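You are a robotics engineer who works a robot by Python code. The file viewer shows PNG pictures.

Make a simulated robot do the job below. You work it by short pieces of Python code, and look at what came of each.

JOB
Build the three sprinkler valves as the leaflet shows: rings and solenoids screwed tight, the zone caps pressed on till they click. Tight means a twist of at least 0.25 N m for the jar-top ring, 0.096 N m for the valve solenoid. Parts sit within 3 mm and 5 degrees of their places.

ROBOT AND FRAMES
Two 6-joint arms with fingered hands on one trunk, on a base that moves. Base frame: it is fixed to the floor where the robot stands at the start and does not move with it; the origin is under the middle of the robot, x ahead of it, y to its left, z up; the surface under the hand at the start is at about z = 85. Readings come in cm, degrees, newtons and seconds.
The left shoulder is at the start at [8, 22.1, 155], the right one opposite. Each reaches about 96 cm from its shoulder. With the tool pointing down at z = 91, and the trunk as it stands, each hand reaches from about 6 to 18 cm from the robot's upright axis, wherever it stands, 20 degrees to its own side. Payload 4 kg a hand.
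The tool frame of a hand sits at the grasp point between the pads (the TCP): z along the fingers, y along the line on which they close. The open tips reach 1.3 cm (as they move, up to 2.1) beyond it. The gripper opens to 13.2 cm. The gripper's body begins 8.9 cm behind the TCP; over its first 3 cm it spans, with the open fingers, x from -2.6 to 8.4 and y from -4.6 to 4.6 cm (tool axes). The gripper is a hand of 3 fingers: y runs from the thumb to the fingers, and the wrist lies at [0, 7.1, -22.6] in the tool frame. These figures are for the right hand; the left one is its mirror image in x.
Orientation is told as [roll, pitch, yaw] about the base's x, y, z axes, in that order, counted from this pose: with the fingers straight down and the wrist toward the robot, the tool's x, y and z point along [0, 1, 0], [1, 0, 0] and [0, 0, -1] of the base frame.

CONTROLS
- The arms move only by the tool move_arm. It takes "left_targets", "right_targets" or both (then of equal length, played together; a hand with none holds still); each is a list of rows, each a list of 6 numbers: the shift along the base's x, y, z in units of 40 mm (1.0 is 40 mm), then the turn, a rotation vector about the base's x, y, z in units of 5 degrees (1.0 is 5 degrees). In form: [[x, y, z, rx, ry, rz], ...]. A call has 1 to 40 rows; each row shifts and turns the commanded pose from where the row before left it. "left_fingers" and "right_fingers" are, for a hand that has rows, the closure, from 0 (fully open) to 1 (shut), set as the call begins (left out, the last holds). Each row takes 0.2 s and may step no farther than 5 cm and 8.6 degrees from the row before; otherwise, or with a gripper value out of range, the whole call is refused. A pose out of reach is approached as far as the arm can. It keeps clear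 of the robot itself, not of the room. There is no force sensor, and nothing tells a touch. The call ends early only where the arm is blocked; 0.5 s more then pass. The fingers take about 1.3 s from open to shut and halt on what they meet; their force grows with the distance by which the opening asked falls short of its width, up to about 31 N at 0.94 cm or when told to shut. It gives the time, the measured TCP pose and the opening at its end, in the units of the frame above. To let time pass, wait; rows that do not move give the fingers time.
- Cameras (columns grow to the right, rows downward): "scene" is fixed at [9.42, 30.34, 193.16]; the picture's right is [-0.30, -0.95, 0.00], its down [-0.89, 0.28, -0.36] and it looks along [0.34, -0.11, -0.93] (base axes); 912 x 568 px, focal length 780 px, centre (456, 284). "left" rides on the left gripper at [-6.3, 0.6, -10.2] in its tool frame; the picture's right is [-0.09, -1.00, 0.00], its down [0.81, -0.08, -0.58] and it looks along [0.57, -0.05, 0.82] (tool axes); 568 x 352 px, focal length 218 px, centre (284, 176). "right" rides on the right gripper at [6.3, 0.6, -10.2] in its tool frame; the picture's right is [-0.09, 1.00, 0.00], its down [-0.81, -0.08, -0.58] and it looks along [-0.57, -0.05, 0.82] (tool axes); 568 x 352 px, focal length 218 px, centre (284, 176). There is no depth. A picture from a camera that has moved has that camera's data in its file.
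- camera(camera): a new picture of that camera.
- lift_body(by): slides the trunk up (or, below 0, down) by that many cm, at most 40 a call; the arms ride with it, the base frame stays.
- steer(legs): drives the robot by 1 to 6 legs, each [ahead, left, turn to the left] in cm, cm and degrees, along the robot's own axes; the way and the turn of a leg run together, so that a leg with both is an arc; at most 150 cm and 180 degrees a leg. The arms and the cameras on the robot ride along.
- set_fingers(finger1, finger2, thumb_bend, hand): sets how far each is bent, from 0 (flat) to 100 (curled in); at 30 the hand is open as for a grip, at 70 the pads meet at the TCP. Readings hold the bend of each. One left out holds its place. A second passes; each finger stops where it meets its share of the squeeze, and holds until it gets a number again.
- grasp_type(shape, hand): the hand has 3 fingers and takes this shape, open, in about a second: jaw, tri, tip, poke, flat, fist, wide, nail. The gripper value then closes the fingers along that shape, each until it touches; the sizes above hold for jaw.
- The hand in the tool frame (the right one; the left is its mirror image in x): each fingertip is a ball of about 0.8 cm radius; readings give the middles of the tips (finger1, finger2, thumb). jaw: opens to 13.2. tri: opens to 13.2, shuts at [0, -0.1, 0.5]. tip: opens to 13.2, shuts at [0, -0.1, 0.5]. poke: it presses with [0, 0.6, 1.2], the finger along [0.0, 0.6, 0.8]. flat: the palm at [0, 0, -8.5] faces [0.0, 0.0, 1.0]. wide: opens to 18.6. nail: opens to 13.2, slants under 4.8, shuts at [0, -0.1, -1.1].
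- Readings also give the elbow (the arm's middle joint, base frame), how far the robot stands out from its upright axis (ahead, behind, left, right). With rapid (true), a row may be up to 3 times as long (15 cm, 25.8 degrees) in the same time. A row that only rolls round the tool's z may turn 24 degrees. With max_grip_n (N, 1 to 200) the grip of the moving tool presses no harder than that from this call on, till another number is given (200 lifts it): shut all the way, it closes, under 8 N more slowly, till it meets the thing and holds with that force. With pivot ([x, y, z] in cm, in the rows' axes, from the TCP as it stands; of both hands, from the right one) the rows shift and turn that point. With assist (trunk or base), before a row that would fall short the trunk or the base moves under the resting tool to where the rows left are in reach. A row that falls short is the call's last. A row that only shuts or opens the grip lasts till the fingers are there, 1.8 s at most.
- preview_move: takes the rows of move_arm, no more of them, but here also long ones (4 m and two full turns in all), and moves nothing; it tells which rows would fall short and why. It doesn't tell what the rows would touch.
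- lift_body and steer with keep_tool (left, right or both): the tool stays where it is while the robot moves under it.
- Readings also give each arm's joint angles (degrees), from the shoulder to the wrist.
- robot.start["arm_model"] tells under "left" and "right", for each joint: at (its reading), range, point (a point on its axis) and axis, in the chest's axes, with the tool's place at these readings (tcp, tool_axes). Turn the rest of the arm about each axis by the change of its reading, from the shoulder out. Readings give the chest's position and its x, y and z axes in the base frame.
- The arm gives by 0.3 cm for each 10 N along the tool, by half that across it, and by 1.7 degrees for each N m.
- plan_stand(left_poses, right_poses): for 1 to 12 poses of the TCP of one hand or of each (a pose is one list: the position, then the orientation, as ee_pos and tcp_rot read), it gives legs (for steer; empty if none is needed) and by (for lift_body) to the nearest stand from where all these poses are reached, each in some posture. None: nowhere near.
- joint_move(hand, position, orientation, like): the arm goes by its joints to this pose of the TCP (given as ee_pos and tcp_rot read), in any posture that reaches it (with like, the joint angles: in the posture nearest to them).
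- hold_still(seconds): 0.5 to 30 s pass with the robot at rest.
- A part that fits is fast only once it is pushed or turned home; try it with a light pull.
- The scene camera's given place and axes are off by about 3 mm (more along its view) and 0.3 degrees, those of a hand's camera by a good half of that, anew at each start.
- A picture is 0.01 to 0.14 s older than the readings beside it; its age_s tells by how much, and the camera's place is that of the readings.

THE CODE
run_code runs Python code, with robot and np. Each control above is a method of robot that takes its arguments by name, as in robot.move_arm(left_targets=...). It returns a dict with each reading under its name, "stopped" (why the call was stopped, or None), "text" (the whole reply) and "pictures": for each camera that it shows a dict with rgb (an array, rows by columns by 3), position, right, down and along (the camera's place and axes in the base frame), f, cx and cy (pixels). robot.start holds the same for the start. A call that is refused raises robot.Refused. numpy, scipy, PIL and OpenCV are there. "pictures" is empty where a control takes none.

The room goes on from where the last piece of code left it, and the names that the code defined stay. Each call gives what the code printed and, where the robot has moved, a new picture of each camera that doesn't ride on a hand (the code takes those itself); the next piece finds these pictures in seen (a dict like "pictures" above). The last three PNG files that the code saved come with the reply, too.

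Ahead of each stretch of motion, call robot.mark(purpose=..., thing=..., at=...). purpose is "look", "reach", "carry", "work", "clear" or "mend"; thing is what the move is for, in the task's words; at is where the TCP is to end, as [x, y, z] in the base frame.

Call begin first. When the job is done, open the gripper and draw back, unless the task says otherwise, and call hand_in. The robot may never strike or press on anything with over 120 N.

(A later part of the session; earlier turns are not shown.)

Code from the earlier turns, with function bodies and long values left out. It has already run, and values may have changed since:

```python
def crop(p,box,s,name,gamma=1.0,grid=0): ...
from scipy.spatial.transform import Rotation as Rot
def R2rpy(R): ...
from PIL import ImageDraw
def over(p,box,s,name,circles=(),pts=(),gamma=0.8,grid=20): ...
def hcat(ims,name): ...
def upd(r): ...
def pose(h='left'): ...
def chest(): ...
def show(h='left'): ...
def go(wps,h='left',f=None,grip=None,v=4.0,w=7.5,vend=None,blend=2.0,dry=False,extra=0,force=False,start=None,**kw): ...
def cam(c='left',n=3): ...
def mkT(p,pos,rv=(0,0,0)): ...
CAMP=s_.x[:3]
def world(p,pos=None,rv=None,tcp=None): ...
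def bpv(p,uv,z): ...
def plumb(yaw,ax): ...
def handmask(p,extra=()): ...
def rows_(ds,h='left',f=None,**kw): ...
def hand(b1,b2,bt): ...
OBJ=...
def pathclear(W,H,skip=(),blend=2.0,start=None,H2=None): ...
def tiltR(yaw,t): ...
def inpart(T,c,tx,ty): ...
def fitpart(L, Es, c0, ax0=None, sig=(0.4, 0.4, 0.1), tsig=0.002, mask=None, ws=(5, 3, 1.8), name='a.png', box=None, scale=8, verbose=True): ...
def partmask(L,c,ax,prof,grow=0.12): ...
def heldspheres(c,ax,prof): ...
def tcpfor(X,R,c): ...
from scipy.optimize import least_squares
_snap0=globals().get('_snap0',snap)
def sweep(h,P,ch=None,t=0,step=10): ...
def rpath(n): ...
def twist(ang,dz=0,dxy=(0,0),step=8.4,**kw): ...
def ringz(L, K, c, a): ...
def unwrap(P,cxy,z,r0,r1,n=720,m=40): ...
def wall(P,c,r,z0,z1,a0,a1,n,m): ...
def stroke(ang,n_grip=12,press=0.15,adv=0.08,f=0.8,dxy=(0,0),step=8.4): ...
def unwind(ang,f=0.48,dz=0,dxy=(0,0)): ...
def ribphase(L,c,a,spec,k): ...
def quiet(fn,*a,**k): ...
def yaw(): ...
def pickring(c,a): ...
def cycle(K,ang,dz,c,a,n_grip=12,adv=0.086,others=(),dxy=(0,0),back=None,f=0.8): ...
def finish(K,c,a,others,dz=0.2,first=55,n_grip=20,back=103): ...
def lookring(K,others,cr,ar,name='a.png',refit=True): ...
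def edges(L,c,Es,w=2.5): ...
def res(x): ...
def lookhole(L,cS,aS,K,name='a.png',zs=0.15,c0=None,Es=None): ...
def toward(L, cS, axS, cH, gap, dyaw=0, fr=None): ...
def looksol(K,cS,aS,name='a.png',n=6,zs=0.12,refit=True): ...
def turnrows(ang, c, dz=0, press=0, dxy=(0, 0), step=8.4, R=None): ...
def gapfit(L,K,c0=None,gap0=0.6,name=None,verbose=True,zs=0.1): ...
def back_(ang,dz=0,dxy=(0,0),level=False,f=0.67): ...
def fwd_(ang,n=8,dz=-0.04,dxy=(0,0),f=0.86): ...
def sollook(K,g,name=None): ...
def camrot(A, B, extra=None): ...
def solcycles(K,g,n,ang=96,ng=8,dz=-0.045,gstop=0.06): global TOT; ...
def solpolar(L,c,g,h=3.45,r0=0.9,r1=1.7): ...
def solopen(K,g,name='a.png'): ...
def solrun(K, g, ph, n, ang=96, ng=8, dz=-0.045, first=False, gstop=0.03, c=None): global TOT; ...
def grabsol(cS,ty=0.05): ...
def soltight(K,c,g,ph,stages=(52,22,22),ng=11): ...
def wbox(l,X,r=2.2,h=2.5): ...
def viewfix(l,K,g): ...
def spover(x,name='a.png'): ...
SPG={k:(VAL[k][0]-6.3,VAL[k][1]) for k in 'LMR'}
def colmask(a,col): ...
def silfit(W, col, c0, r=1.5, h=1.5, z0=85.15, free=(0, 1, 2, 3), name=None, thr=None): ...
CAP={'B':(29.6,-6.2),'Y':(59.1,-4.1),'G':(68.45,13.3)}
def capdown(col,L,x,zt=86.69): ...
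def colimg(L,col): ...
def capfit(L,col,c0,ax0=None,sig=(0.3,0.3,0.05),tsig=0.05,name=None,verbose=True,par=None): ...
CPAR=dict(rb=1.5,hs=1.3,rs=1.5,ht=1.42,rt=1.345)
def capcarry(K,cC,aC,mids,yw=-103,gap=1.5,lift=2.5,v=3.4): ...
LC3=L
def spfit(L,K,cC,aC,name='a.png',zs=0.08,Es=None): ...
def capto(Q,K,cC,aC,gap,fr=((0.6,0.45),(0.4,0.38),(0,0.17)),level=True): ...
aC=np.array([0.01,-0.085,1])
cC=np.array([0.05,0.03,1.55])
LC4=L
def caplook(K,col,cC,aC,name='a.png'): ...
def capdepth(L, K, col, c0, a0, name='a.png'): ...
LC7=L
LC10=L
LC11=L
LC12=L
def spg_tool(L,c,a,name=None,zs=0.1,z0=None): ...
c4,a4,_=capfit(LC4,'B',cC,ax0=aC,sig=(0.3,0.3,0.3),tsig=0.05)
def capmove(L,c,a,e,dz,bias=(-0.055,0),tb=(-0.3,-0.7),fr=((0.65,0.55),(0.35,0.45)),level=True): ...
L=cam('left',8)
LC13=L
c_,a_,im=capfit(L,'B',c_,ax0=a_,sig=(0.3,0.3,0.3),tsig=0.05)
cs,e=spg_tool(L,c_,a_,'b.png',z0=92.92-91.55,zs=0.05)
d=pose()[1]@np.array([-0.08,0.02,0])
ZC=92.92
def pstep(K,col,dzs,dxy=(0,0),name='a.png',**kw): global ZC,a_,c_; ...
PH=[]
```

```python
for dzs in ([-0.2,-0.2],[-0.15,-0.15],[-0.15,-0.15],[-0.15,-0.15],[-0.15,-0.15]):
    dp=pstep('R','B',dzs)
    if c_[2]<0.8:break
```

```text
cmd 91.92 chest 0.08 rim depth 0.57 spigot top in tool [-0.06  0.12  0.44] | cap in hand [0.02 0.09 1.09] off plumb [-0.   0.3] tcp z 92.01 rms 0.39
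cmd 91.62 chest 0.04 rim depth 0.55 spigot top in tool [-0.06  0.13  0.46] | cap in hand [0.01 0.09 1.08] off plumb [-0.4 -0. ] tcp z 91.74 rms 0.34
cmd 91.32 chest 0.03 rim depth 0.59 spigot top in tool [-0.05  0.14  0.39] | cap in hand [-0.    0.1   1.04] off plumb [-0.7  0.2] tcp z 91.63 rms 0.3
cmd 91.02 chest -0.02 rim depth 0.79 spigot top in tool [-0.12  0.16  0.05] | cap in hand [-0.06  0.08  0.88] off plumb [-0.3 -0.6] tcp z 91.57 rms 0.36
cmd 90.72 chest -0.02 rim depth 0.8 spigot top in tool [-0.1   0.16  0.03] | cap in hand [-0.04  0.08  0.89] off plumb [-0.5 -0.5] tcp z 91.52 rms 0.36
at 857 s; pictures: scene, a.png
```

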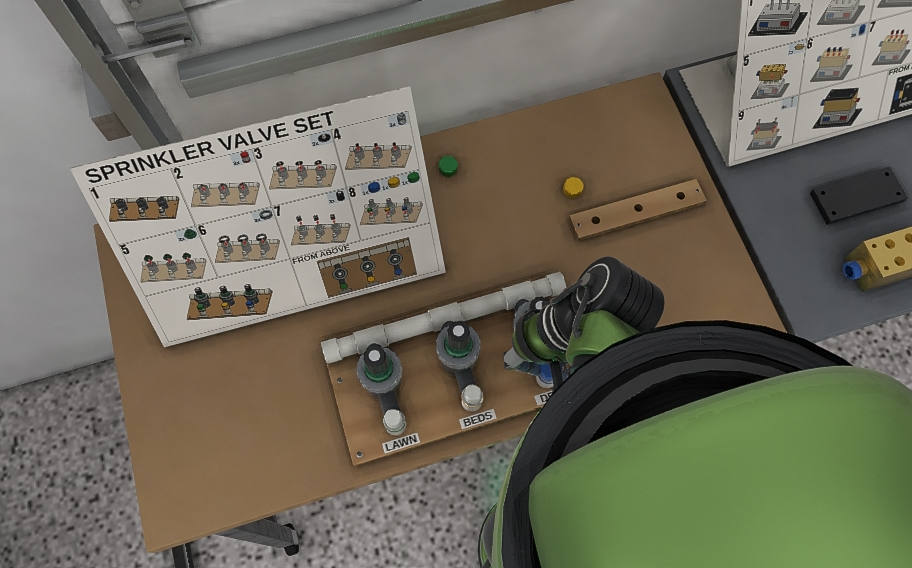

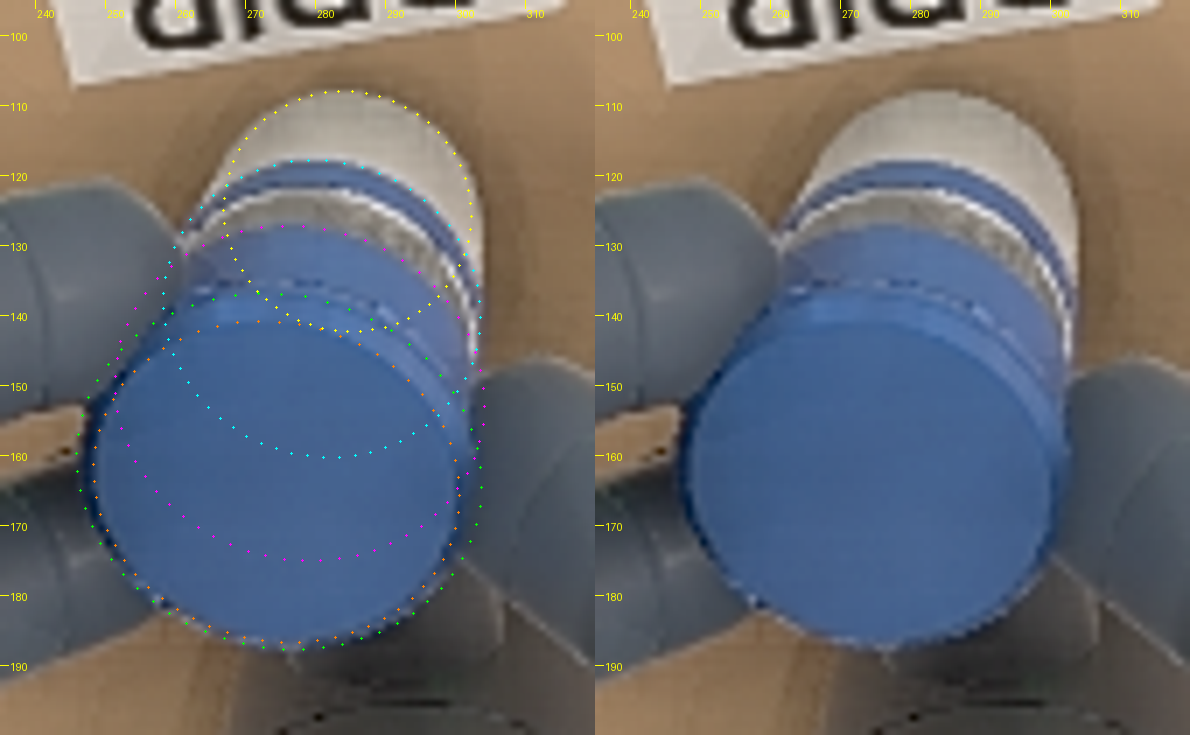

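```python
pstep('R','B',[0.4,0.5,0.35])
```

```text
cmd 91.97 chest 0.42 rim depth 0.8 spigot top in tool [-0.06  0.14  0.22] | cap in hand [0.01 0.06 1.08] off plumb [-0.4 -0.4] tcp z 91.76 rms 0.33
at 858 s; pictures: scene, a.png
```

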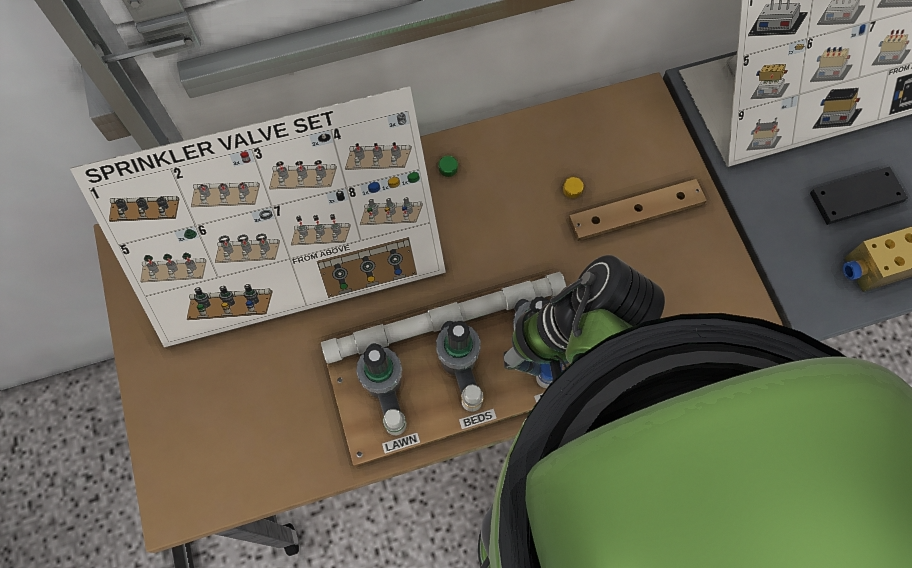

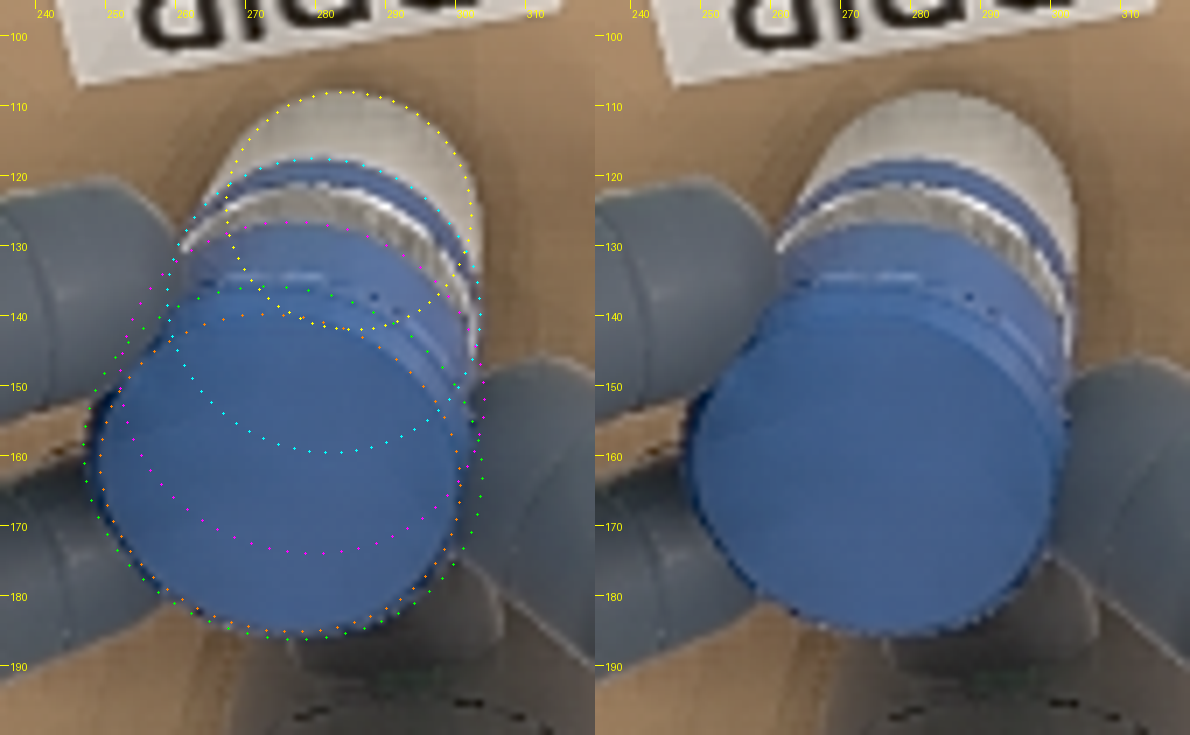

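```python
OBJ['spR']=(SPG['R'],[(1.5,92.25)]);OBJ['capY']=(CAP['Y'],[(1.5,86.6)])
for l in (LC3,LC4,LC12):
    Q,_=quiet(spfit,l,'R',cC,aC,None)
    for col in 'YG':
        try:silfit(Q,col,CAP[col],r=1.5,h=1.35,free=(0,1))
        except Exception as e_:print(e_)
p,R=pose();Xs=np.array([59.05,-4.15,96.9]);Rs_=tiltR(-138,2.0)
W=[(p+[-0.1,0,3.2],R),(np.array([32.3,1.5,97]),tiltR(-118,3)),(np.array([44,-3.5,97.5]),tiltR(-130,2.5)),(Xs,Rs_)]
pathclear(W,hand(55,55,55),blend=2.0);go(W,dry=True,blend=2.0)
```

```text
Y [59.2  -3.92  1.5   1.35] rms 0.37
G [68.43 13.37  1.5   1.35] rms 0.46
Y [59.09 -3.86  1.5   1.35] rms 0.31
G [68.33 13.39  1.5   1.35] rms 0.52
Y [59.67 -4.16  1.5   1.35] rms 0.33
G [69.16 13.39  1.5   1.35] rms 0.38
closest ((0.98, 'spR', 30), array([31.7, 10.3, 93.6]))
[31.7  10.33 93.08] [  -3.1   -5.4 -105.1] [ -35.  -14.  102.  -32. -102.  -74.] 0.0
[31.74  9.08 95.16] [  -2.66   -5.13 -106.81] [ -38.  -13.  105.  -33. -105.  -75.] 0.0
[32.    5.49 96.08] [  -1.33   -4.17 -112.19] [ -44.  -11.  104.  -34. -106.  -75.] 0.0
[32.74  1.78 96.91] [   0.     -3.   -118.02] [ -49.   -7.  102.  -36. -106.  -76.] 0.0
[36.11 -0.13 97.16] [   0.01   -2.84 -121.91] [ -47.   -2.   97.  -37. -103.  -81.] 0.0
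[39.72 -1.67 97.32] [   0.01   -2.68 -125.62] [ -45.    3.   92.  -37. -100.  -85.] 0.0
[43.37 -3.15 97.45] [   0.     -2.53 -129.33] [-43.   8.  86. -38. -95. -89.] 0.0
[47.25 -3.64 97.37] [   0.01   -2.39 -131.73] [-41.  13.  79. -38. -91. -92.] 0.0
[51.06 -3.8  97.22] [   0.01   -2.27 -133.75] [-38.  18.  72. -38. -86. -94.] 0.0
[54.18 -3.94 97.09] [   0.01   -2.16 -135.41] [-36.  22.  65. -38. -82. -96.] 0.0
[56.56 -4.04 97.  ] [   0.     -2.08 -136.68] [-35.  26.  60. -38. -79. -97.] 0.0
[58.18 -4.11 96.93] [   0.     -2.03 -137.54] [-34.  28.  55. -38. -76. -97.] 0.0
[59.05 -4.15 96.9 ] [   0.   -2. -138.] [-33.  30.  53. -38. -75. -97.] 0.0
check (np.float64(8.7), np.float64(0.0), array([-33.,  30.,  53., -38., -75., -97.])) 13 rows
every row is in reach
left fingertips at the last pose, as now bent (base frame): [[57.0, -4.4, 96.9], [58.7, -6.2, 96.8], [60.5, -2.9, 96.9]]
at 858 s; pictures: scene
```

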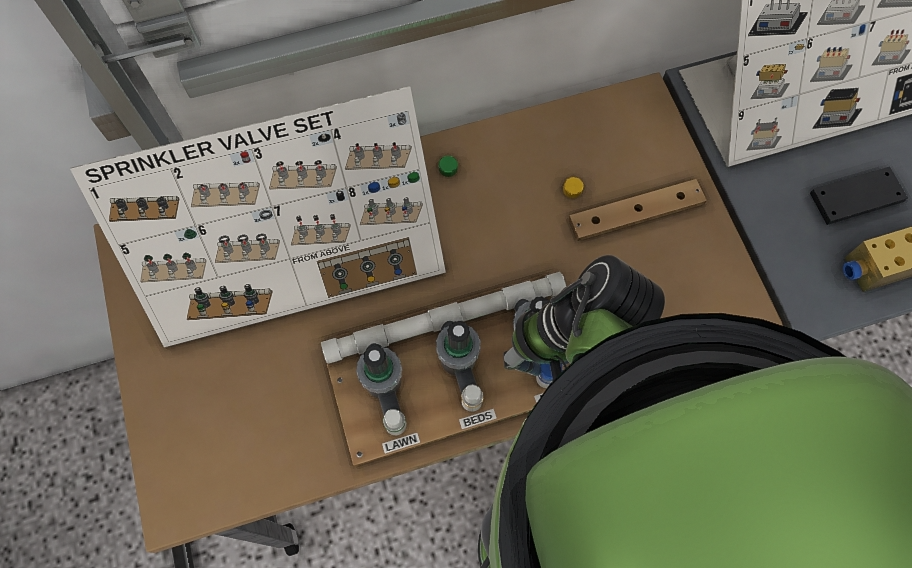

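```python
robot.mark(purpose='clear',thing='let go of the blue cap',at=[31.7,10.3,95])
rows_([(0,0,-0.15)],f=0.62)
L=cam('left',6);LCB=L;capdepth(L,'R','B',c_,a_,'b.png')
p,R=pose();Xs=np.array([59.1,-4.05,96.9]);Rs_=tiltR(-131,2.0)
W=[(p+[-0.1,0,3.6],R),(np.array([32.3,1.5,97]),tiltR(-118,3)),(np.array([44,-3.5,97.5]),tiltR(-126,2.5)),(Xs,Rs_)]
robot.mark(purpose='reach',thing='yellow cap',at=[59.1,-4.05,86.7])
go(W,blend=2.0);show()
upd(robot.lift_body(by=-7.5));show()
L=cam('left',6);LY0=L
x,im=silfit(world(L),'Y',(59.1,-4.0),r=1.5,h=1.3,free=(0,1,2))
hcat([im,crop(L,(200,60,370,200),5,None,0.8,20)],'a.png')
```

```text
rim depth 0.78 spigot top in tool [-0.    0.11  0.46] | cap in hand [0.05 0.02 1.26] off plumb [-0.3 -1. ] tcp z 91.8 rms 0.36
t 862.4 stop None pos [59.15, -4.05, 96.89] rot [0.2, -2.1, -131.0] w 5.03 
  tips [[-1.17, 3.29, 0.5], [1.23, 3.31, 0.52], [-0.01, -3.41, 0.39]] bend [55.0, 55.0, 55.0] 
  q [-33.3, 31.0, 0.0, 50.9, -38.4, -78.7, -90.9] chest [0.31, -0.18, 158.5]
t 863.9 stop None pos [59.19, -4.06, 89.5] rot [0.2, -2.0, -130.9] w 5.03 
  tips [[-1.17, 3.29, 0.5], [1.23, 3.31, 0.52], [-0.01, -3.41, 0.39]] bend [55.0, 55.0, 55.0] 
  q [-33.3, 31.0, 0.0, 51.1, -38.4, -78.8, -90.9] chest [0.34, -0.22, 151.08]
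Y [59.21 -4.14  1.55  1.3 ] rms 0.63
at 864 s; pictures: scene, b.png, a.png
```

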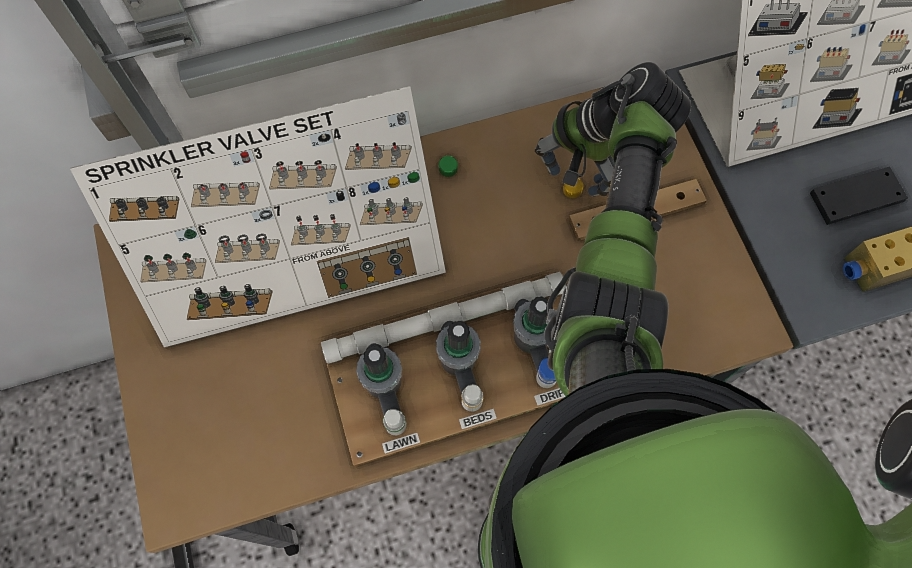

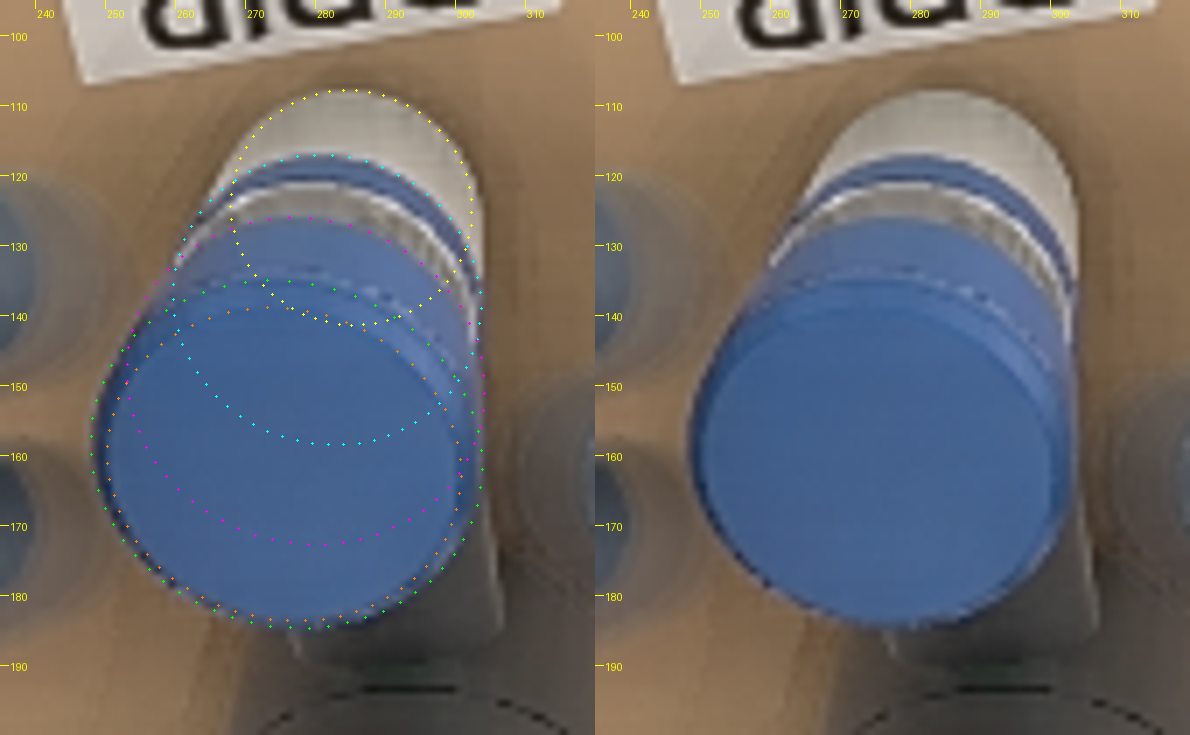

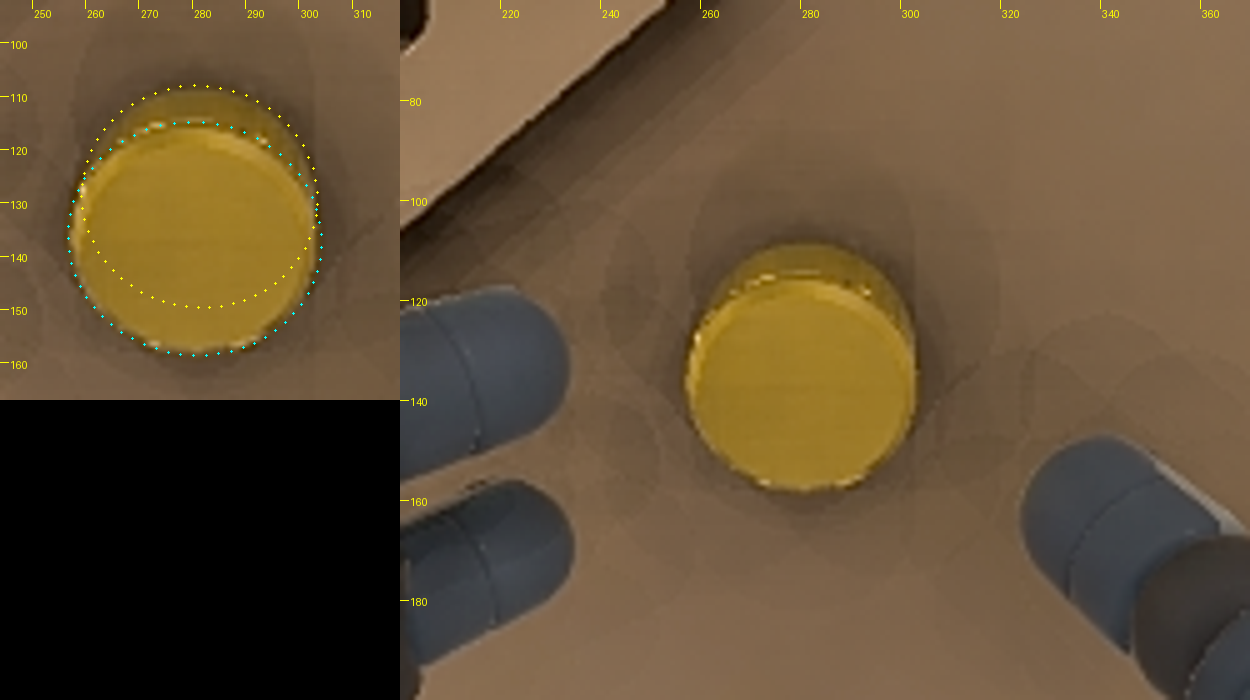

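```python
def colmask(a,col):
    a=a.astype(float);R_,G_,B_=a[...,0],a[...,1],a[...,2];s=R_+G_+B_+1
    return {'B':(B_-R_)/s,'G':(G_-R_)/220,'Y':(G_-B_)/220}[col]
x,im=silfit(world(L),'Y',(59.2,-4.1),r=1.5,h=1.3,free=(0,1,2))
def cappick(col,L,x,zt=86.66):
    p,R=L['tcp'],L['R'];Rn=tiltR(yaw(),2.0);Xn=np.r_[x[:2],85.15]-Rn@np.array([0.02,0.07,1.5]);Xn[2]=zt;d=Xn-p;rv=np.degrees(Rot.from_matrix(Rn@R.T).as_rotvec());print(d.round(2),rv.round(1))
    rows_([np.r_[d*[a,a,b],rv*a] for a,b in [(0.5,0.3),(0.5,0.38),(0,0.22),(0,0.10)]],f=0.67,max_grip_n=10);show()
    L=cam('left',6);c,a,im=capfit(L,col,[0.02,0.07,1.48],sig=(0.3,0.3,0.05),tsig=0.003)
    d=L['R']@np.array([c[0]-0.02,c[1]-0.12,0]);d[2]=0;d=d if np.hypot(*d[:2])>0.07 else np.zeros(3)
    rows_([d,(0,0,0)],f=0.86);show()
    L=cam('left',6);c,a,im2=capfit(L,col,[0.01,0.06,1.42],sig=(0.02,0.3,0.2),tsig=0.05);hcat([im,im2],'a.png');return L,c,a
L,cC,aC=cappick('Y',L,x);LY2=L
```

```text
Y [59.24 -4.18  1.46  1.3 ] rms 0.52
[ 0.11 -0.01 -2.84] [ 0.1  0.2 -0. ]
t 865.8 stop None pos [59.16, -4.0, 86.59] rot [0.0, -2.0, -131.0] w 4.26 
  tips [[-1.17, 3.02, 0.61], [1.18, 3.0, 0.49], [0.05, -3.03, 0.4]] bend [57.0, 57.0, 57.0] 
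  q [-33.2, 33.5, 0.0, 41.7, -39.5, -73.6, -86.7] chest [0.32, -0.22, 151.08]
cap base [0.09 0.07 1.5 ] lean [-0.1 -2. ] plumb would be [ 0. -2.] n [41, 43, 48] mean r [np.float64(1.507), np.float64(1.498), np.float64(1.329)] rms 0.23
t 866.9 stop None pos [59.23, -3.98, 86.74] rot [0.0, -2.1, -130.9] w 2.26 
  tips [[-1.21, 2.0, 0.5], [1.12, 2.06, 0.47], [0.01, -1.87, 0.39]] bend [63.0, 63.0, 63.0] 
  q [-33.2, 33.7, 0.0, 41.5, -39.4, -73.6, -86.7] chest [0.31, -0.21, 151.08]
cap base [0.01 0.15 1.38] lean [3.1 2.1] plumb would be [ 0.  -2.1] n [32, 31, 20] mean r [np.float64(1.499), np.float64(1.499), np.float64(1.355)] rms 0.23
at 867 s; pictures: scene, a.png
```

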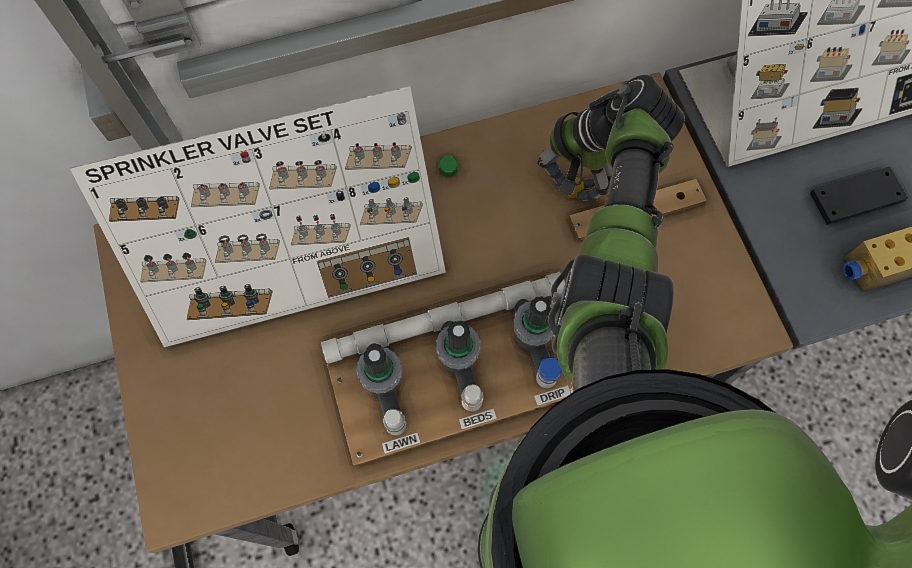

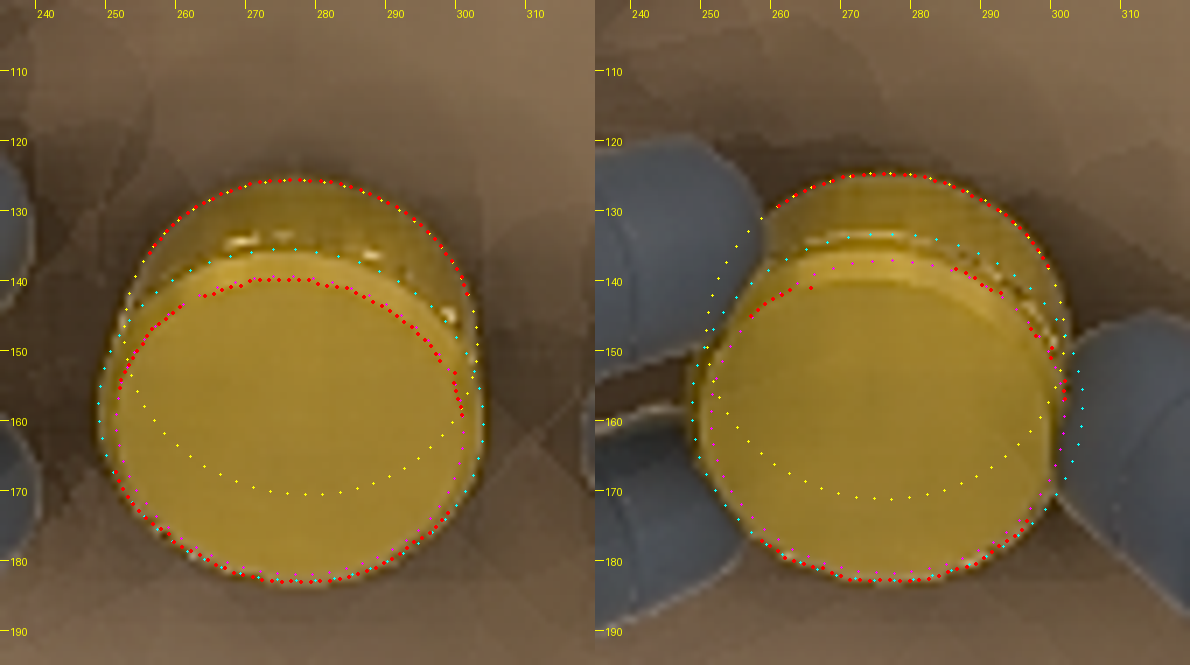

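```python
def capfit(L,col,c0,ax0=None,sig=(0.3,0.3,0.05),tsig=0.05,name=None,verbose=True,par=None):
    P=par or CPAR;T=mkT(L,CAMP);dn=L['R'].T@np.array([0,0,-1.]) if ax0 is None else np.array(ax0,float)
    x0=np.r_[c0,dn[:2]/dn[2]];x=x0.copy();hm=handmask(L);chan=lambda a:colmask(a,col)*400
    for it,w in enumerate((3.5,2.2,1.4)):
        Es=[(0,P['rb'],118,242,-1,1,1.0),(P['hs'],P['rs'],-65,65,-1,1,1.0),(P['ht'],P['rt'],140,225,1,0,0.8)]
        if it==2:Es+=[(P['ht'],P['rt'],80,135,0,0,0.5),(P['ht'],P['rt'],230,280,0,0,0.5)]
        q=inpart(T,x[:3],x[3],x[4]);az=np.degrees(np.arctan2(-q['position'][1],-q['position'][0]));O=[]
        for z,r,a0,a1,pol,cc,wt in Es:
            uv=_snap0(q,np.r_[0,0,z],r,az+a0,az+a1,int((a1-a0)/3),w if cc else (min(w,2.4) if pol else 1.2),pol,chan if cc else None,hm if cc else None,3 if cc else 1.0,0.6);O.append((z,r,uv,wt))
        def res(x):
            q=inpart(T,x[:3],x[3],x[4]);o=[(x[:3]-x0[:3])/np.array(sig),(x[3:]-x0[3:])/tsig]
            for z,r,uv,wt in O:
                if len(uv):X=bpv(q,uv,z);o.append(wt*(np.hypot(X[:,0],X[:,1])-r)*218/np.linalg.norm(X-q['position'],axis=1)/0.8)
            return np.concatenate(o)
        s=least_squares(res,x,loss='soft_l1',f_scale=0.5);x=s.x
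    ax=np.r_[x[3:],1];ax/=np.linalg.norm(ax);q=inpart(T,x[:3],x[3],x[4]);d0=L['R'].T@np.array([0,0,-1.])
    if verbose:print('cap base',x[:3].round(2),'lean',np.degrees(np.arctan(x[3:])).round(1),'plumb would be',np.degrees(d0[:2]).round(1),'n',[len(o[2]) for o in O],'rms',(np.sqrt(np.mean(s.fun[5:]**2))*0.8).round(2))
    box=(235,100,320,195);im=over(q,box,7,None,[((0,0,z),r) for z,r,*_ in Es[:3]],gamma=0.7,grid=10);d=ImageDraw.Draw(im)
    for z,r,uv,_ in O:
        for u,v in (uv-box[:2])*7 if len(uv) else []:d.ellipse([u-1.5,v-1.5,u+1.5,v+1.5],fill=(255,0,0))
    if name:im.save(name)
    return x[:3],ax,im
for a0 in ([-0.05,-0.07,1],[0,-0.035,1],[-0.08,-0.1,1]):cC,aC,im=capfit(LY2,'Y',[0.0,0.06,1.45],ax0=a0,sig=(0.3,0.3,0.2),tsig=0.08)
im.save('a.png')
capfit(LC13,'B',[0.03,0.07,1.12],ax0=[0.05,-0.1,1],sig=(0.3,0.3,0.2),tsig=0.08);capfit(LCB,'B',[0.03,0.07,1.2],ax0=[0.05,-0.1,1],sig=(0.3,0.3,0.2),tsig=0.08);capfit(LY0,'Y',[0.1,0,4.3],sig=(0.3,0.3,0.2),tsig=0.08);
```

```text
cap base [-0.05  0.12  1.33] lean [-2.2 -3.3] plumb would be [ 0.  -2.1] n [35, 32, 22, 16, 14] rms 0.2
cap base [-0.05  0.12  1.33] lean [-2.2 -3.2] plumb would be [ 0.  -2.1] n [35, 32, 22, 16, 14] rms 0.2
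cap base [-0.05  0.12  1.33] lean [-2.3 -3.3] plumb would be [ 0.  -2.1] n [35, 32, 22, 16, 14] rms 0.21
cap base [0.03 0.08 1.13] lean [ 2.7 -5.9] plumb would be [ 3.  -5.5] n [33, 21, 25, 17, 13] rms 0.21
cap base [0.05 0.02 1.26] lean [ 2.8 -6.4] plumb would be [ 3.1 -5.4] n [39, 32, 27, 11, 15] rms 0.34
cap base [ 0.08 -0.1   4.41] lean [-0.6 -2.2] plumb would be [-0.2 -2. ] n [37, 43, 17, 4, 11] rms 0.22
at 867 s; pictures: a.png
```

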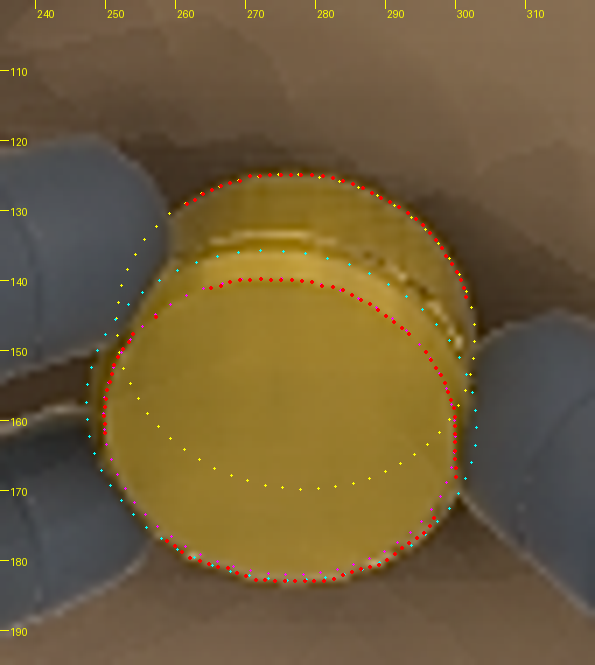

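```python
OBJ.pop('capY',None)
axC=np.array([np.tan(np.radians(-1.9)),np.tan(np.radians(-2.8)),1])
p,R=pose();Rf=plumb(-104,axC);Xf=tcpfor([*SPG['M'],92.65],Rf,cC)-[0.06,0.03,0]
mids=[(np.array([53,1.5,97.5]),tiltR(-128,2.5)),(np.array([43,11,102.2]),tiltR(-124,2.5)),(np.array([34,19.2,102.0]),plumb(-112,axC)),(np.array([31.6,21.2,98.5]),plumb(-106,axC))]
W=[(p+[0,0,2.5],R)]+mids+[(Xf,Rf)]
H=np.vstack([hand(63,63,63),heldspheres(cC,aC,[(0,1.45,1.5)])]);pathclear(W[1:-1],H,start=W[0],blend=1.5);pathclear(W[1:],H,start=W[0],blend=1.5);go(W,dry=True,blend=1.5,v=3.6)
```

```text
closest ((1.13, 'vM', 44), array([ 35.3,  18. , 102. ]))
closest ((1.13, 'vM', 44), array([ 35.3,  18. , 102. ]))
[59.23 -3.98 88.02] [   0.    -2.1 -130.9] [-33.  33.  45. -39. -76. -89.] 0.0
[58.47 -3.31 90.25] [   0.     -2.15 -130.55] [-33.  29.  55. -38. -81. -93.] 0.01
[56.65 -1.71 92.66] [   0.     -2.27 -129.7 ] [-32.  24.  67. -37. -87. -97.] 0.01
[54.81 -0.09 95.1 ] [   0.     -2.38 -128.84] [ -32.   20.   78.  -37.  -92. -100.] 0.0
[52.88  1.63 97.41] [   0.     -2.5  -127.97] [ -31.   16.   87.  -37.  -96. -103.] 0.0
[50.53  3.85 98.66] [   0.     -2.5  -127.01] [ -30.   12.   95.  -38.  -99. -106.] 0.0
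[48.15  6.11 99.78] [   0.     -2.5  -126.06] [ -29.    8.  103.  -38. -102. -108.] 0.0
[ 45.76   8.37 100.9 ] [   0.     -2.5  -125.11] [ -28.    3.  109.  -39. -104. -110.] 0.0
[ 43.37  10.65 101.97] [   0.     -2.5  -124.15] [ -27.   -1.  116.  -39. -106. -111.] 0.0
[ 40.82  12.98 102.15] [   0.46   -2.54 -121.11] [ -25.   -5.  121.  -39. -107. -110.] 0.0
[ 38.26  15.32 102.09] [   1.01   -2.61 -117.7 ] [ -23.  -10.  126.  -39. -107. -109.] 0.0
[ 35.69  17.66 102.04] [   1.55   -2.71 -114.29] [ -21.  -15.  130.  -39. -106. -107.] 0.0
[ 33.31  19.77 100.99] [   1.9    -2.8  -110.32] [ -18.  -20.  132.  -39. -105. -104.] 0.0
[31.88 20.99 98.63] [   1.9    -2.8  -106.38] [ -16.  -23.  130.  -38. -102.  -99.] 0.0
[31.69 21.29 96.39] [   1.9    -2.8  -105.11] [-16. -24. 127. -38. -99. -96.] 0.0
[31.76 21.36 94.82] [   1.9    -2.8  -104.42] [-16. -24. 124. -38. -98. -94.] 0.0
[31.8  21.4  93.97] [   1.9    -2.8  -104.05] [-16. -24. 123. -38. -97. -93.] 0.0
check (np.float64(8.1), np.float64(0.01), array([-16., -24., 123., -38., -97., -93.])) 17 rows
every row is in reach
left fingertips at the last pose, as now bent (base frame): [[30.2, 19.7, 93.4], [32.6, 19.1, 93.4], [32.4, 23.2, 93.3]]
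at 867 s; pictures: scene
```

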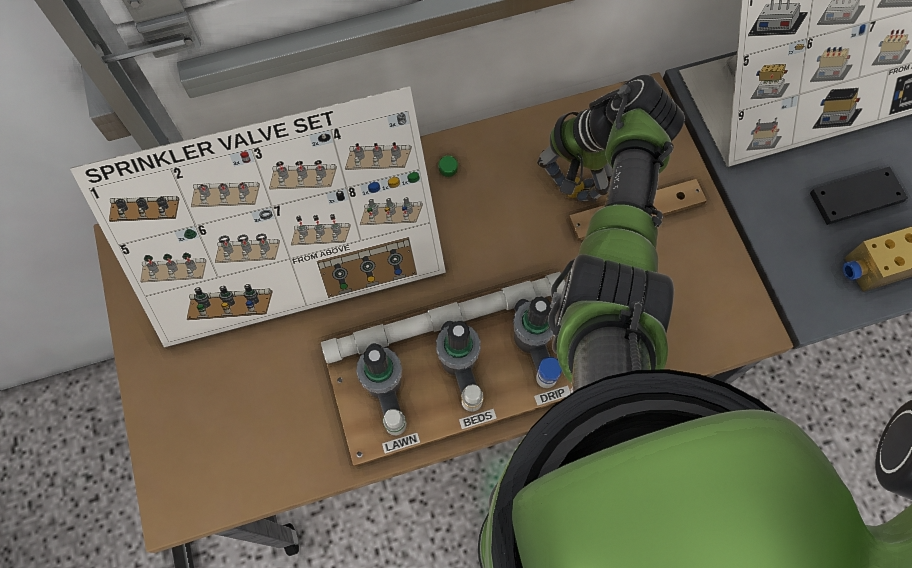

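```python
mids=[(np.array([53,1.5,97.5]),tiltR(-128,2.5)),(np.array([43,10.8,102.6]),tiltR(-125,2.5)),(np.array([33.2,19.3,102.6]),plumb(-112,axC)),(np.array([31.3,21.1,98.5]),plumb(-106,axC))]
W=[(p+[0,0,2.5],R)]+mids+[(Xf,Rf)];assert pathclear(W[1:-1],H,start=W[0],blend=1.5)>1.3
robot.mark(purpose='carry',thing='yellow cap to the BEDS spigot',at=Xf.round(1).tolist())
go(W,blend=1.5,v=3.4);show()
L=cam('left',8);LY3=L;c_,a_,im=capfit(L,'Y',cC,ax0=aC,sig=(0.3,0.3,0.2),tsig=0.08);im.save('a.png')
cs,e=spg_tool(L,c_,a_,'b.png');Q,b=spfit(L,'M',c_,a_,'c.png')
```

```text
closest ((1.6, 'vR', 13), array([ 42.1,  11.6, 102.6]))
t 871.1 stop None pos [32.08, 21.34, 93.89] rot [1.6, -2.9, -104.0] w 2.32 
  tips [[-1.16, 1.91, 0.48], [1.22, 1.98, 0.48], [0.01, -1.87, 0.39]] bend [63.0, 63.0, 63.0] 
  q [-16.0, -23.8, 0.0, 122.7, -37.5, -97.0, -92.7] chest [0.06, -0.04, 151.09]
cap base [0.01 0.1  1.32] lean [-0.6 -3.2] plumb would be [-1.6 -2.9] n [34, 32, 22, 16, 16] rms 0.19
spigot top [-0.35  0.08  2.36] gap 1.05 axis minus mouth (tool xy) [-0.33  0.03]
offset [ 0.19  0.04 -0.11] rot [-0.12  0.32  0.1 ] n [23, 21, 8, 6, 11, 6, 8, 8, 60] rms px 0.49
cap base rel. spigot top [ 0.4  -0.05  0.89] tilt x,y [-0.7  0.1]
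at 871 s; pictures: scene, a.png, b.png, c.png
```

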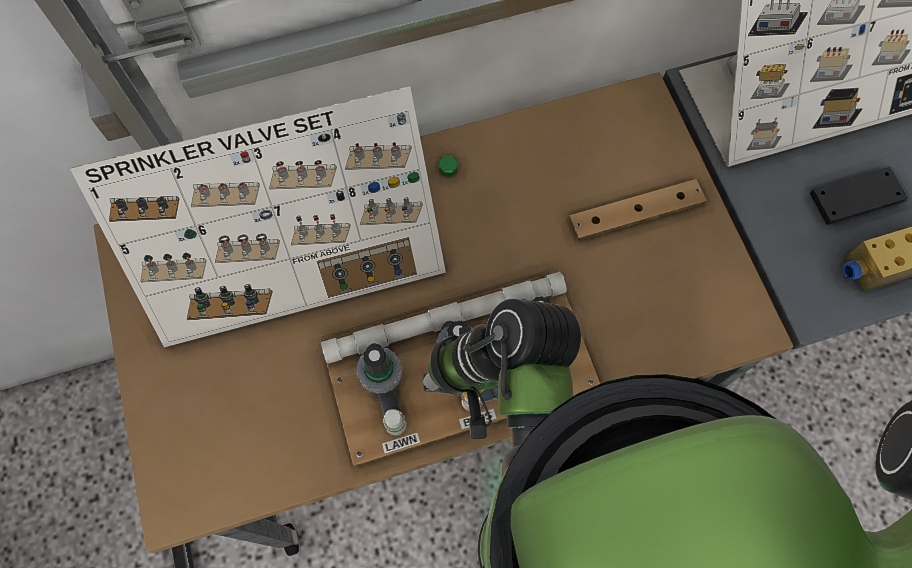

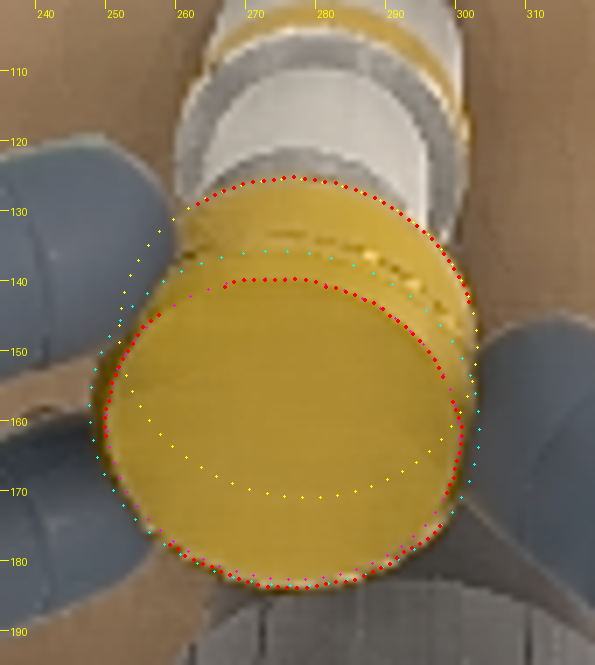

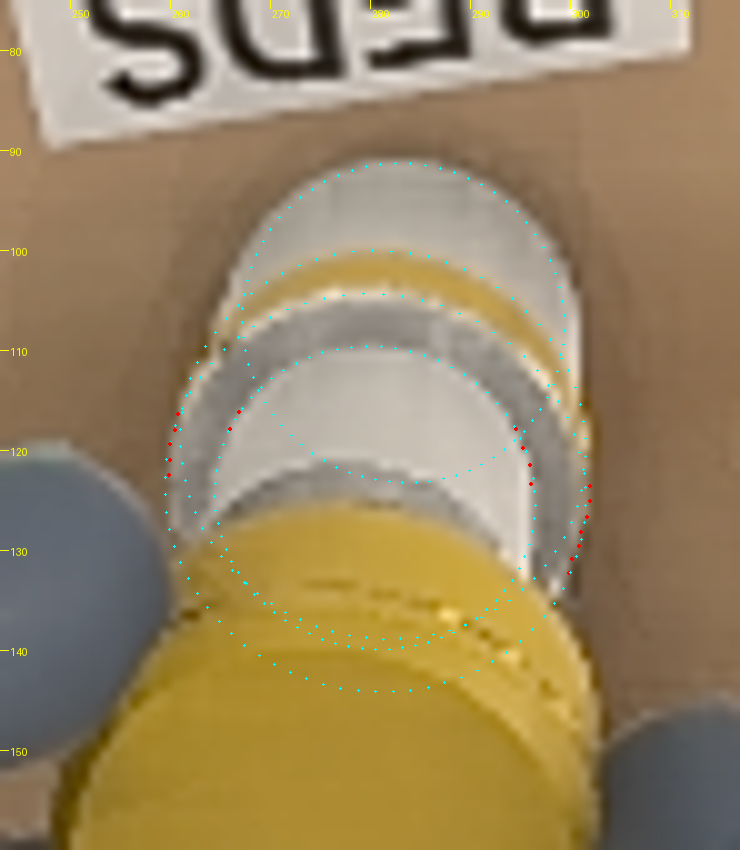

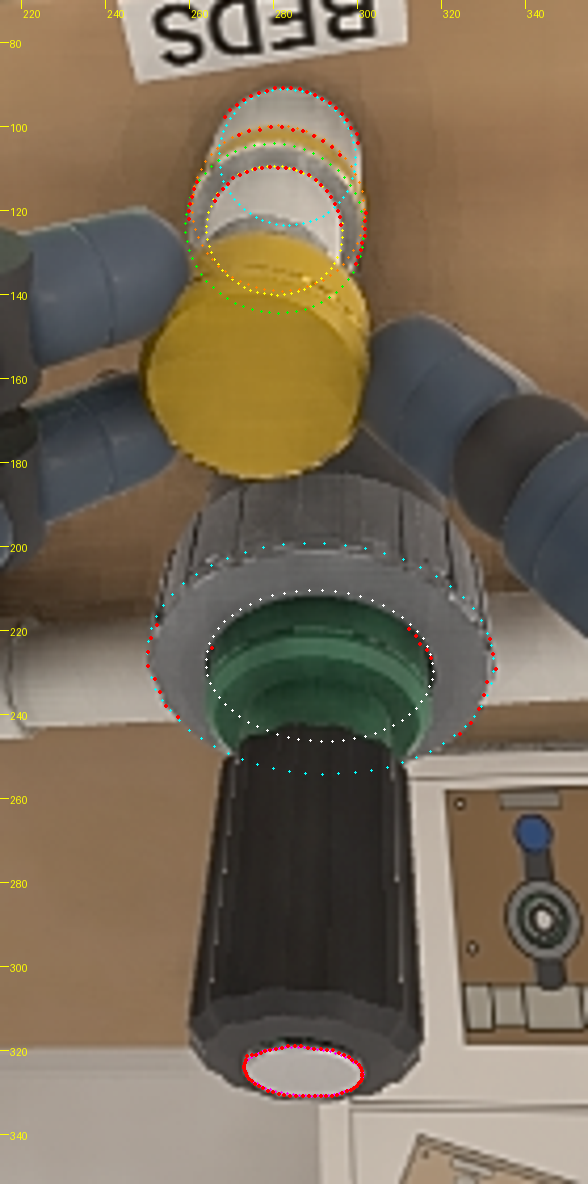

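```python
def spg_tool(L,c,a,name=None,zs=0.1,z0=None,e0=(0,0)):
    Es=[(-1.7,1.09,115,245,-1),(-5.15,1.3,120,240,-1),(-2.55,1.44,140,220,1),(-1.7,1.43,85,115,0),(-1.7,1.43,245,275,0)]
    m=handmask(L)|partmask(L,c,a,[(0,1.42,1.5)],0.06);dn=L['R'].T@np.array([0,0,-1.]);z0=L['tcp'][2]-91.55 if z0 is None else z0
    cs=c+dn*(z0-c[2])+[e0[0],e0[1],0]
    for it in range(2):
        cs[:2]+=dn[:2]*(z0-cs[2]);cs[2]=z0
        cs,as_=fitpart(L,Es,cs,sig=(0.3,0.3,zs),tsig=0.004,mask=m,ws=(4,2.5,1.5),name=name,verbose=False)
    e=cs-dn*(cs[2]-c[2])-c;print('spigot top',cs.round(2),'gap',round(cs[2]-c[2],2),'axis minus mouth (tool xy)',e[:2].round(3));return cs,e
cs,e=spg_tool(L,c_,a_,'b.png',e0=(-0.33,0.03))
rows_(capmove(L,c_,a_,e,-(cs[2]-c_[2]-0.28),tb=(-0.3,-0.5)));show();ZS=0.28+c_[2]
L=cam('left',8);LY4=L;c_,a_,im=capfit(L,'Y',c_,ax0=a_,sig=(0.3,0.3,0.2),tsig=0.08);cs,e=spg_tool(L,c_,a_,'b.png',z0=(ZS+L['tcp'][2]-91.55)/2,zs=0.06);Q,b=spfit(L,'M',c_,a_,None)
```

```text
spigot top [-0.36  0.08  2.31] gap 0.99 axis minus mouth (tool xy) [-0.34  0.03]
move [-0.26  0.03 -0.71] [ 0.5  1.2 -0.1]
t 872.8 stop None pos [31.66, 21.36, 93.13] rot [0.6, -2.8, -103.9] w 2.32 
  tips [[-1.16, 1.91, 0.48], [1.22, 1.98, 0.48], [0.01, -1.87, 0.39]] bend [63.0, 63.0, 63.0] 
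  q [-16.5, -23.6, 0.0, 121.5, -37.6, -97.3, -92.3] chest [0.06, -0.04, 151.09]
cap base [0.02 0.1  1.34] lean [-0.5 -3.2] plumb would be [-0.6 -2.8] n [34, 32, 24, 16, 16] rms 0.14
spigot top [-0.1  -0.03  1.59] gap 0.25 axis minus mouth (tool xy) [-0.12 -0.12]
offset [ 0.3  -0.07 -0.02] rot [-0.12  0.13 -0.  ] n [21, 21, 6, 3, 11, 1, 8, 7, 45] rms px 0.44
cap base rel. spigot top [ 0.11 -0.15  0.22] tilt x,y [-0.  -0.2]
at 873 s; pictures: scene, b.png
```

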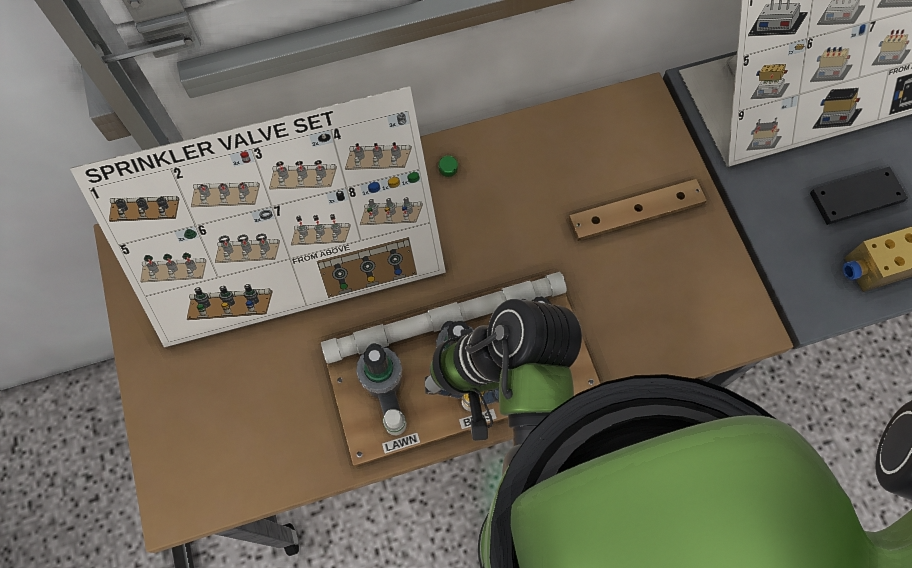

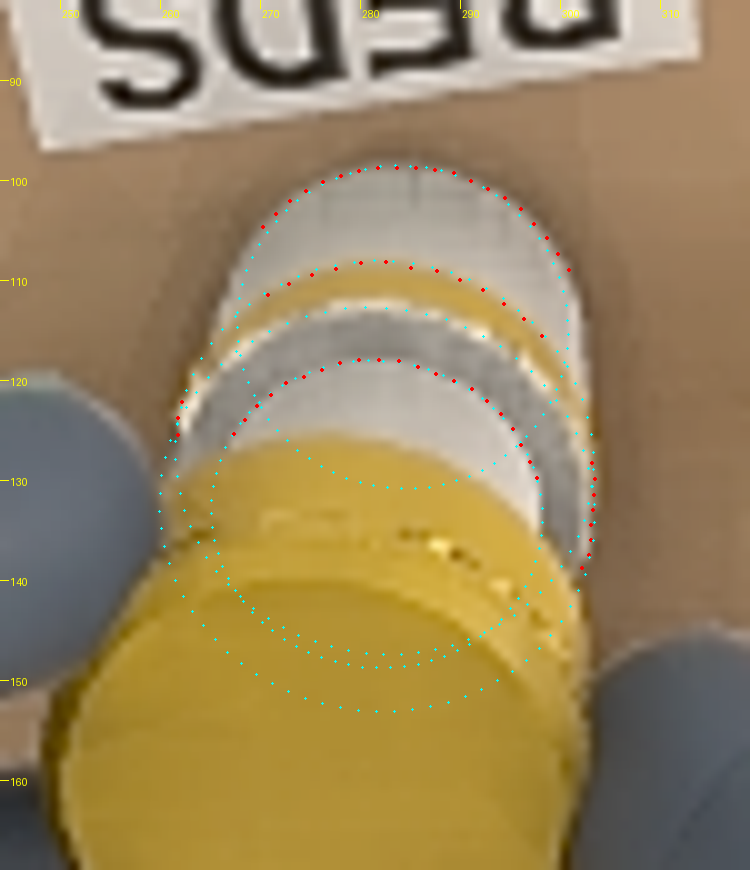

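```python
robot.mark(purpose='work',thing='press the yellow cap on',at=[31.8,21.3,91.6])
d=pose()[1]@np.array([e[0]+0.055,e[1],0])*0.9
rows_([np.r_[d[:2],-0.05]],f=0.95,max_grip_n=26);show()
L=cam('left',8);LY5=L;c_,a_,im=capfit(L,'Y',c_,ax0=a_,sig=(0.3,0.3,0.2),tsig=0.08);cs,e=spg_tool(L,c_,a_,'b.png',z0=1.54,zs=0.05)
```

```text
t 873.5 stop None pos [31.46, 21.51, 93.07] rot [0.6, -2.8, -103.9] w 2.26 
  tips [[-1.2, 1.76, 0.55], [1.22, 1.98, 0.48], [0.03, -1.8, 0.37]] bend [64.0, 64.0, 63.0] 
  q [-16.1, -23.8, 0.0, 121.5, -37.5, -97.0, -92.5] chest [0.06, -0.04, 151.09]
cap base [0.02 0.1  1.28] lean [ 0.1 -4.1] plumb would be [-0.6 -2.8] n [32, 31, 23, 15, 16] rms 0.16
spigot top [0.03 0.1  1.53] gap 0.26 axis minus mouth (tool xy) [0.01 0.02]
at 873 s; pictures: scene, b.png
```

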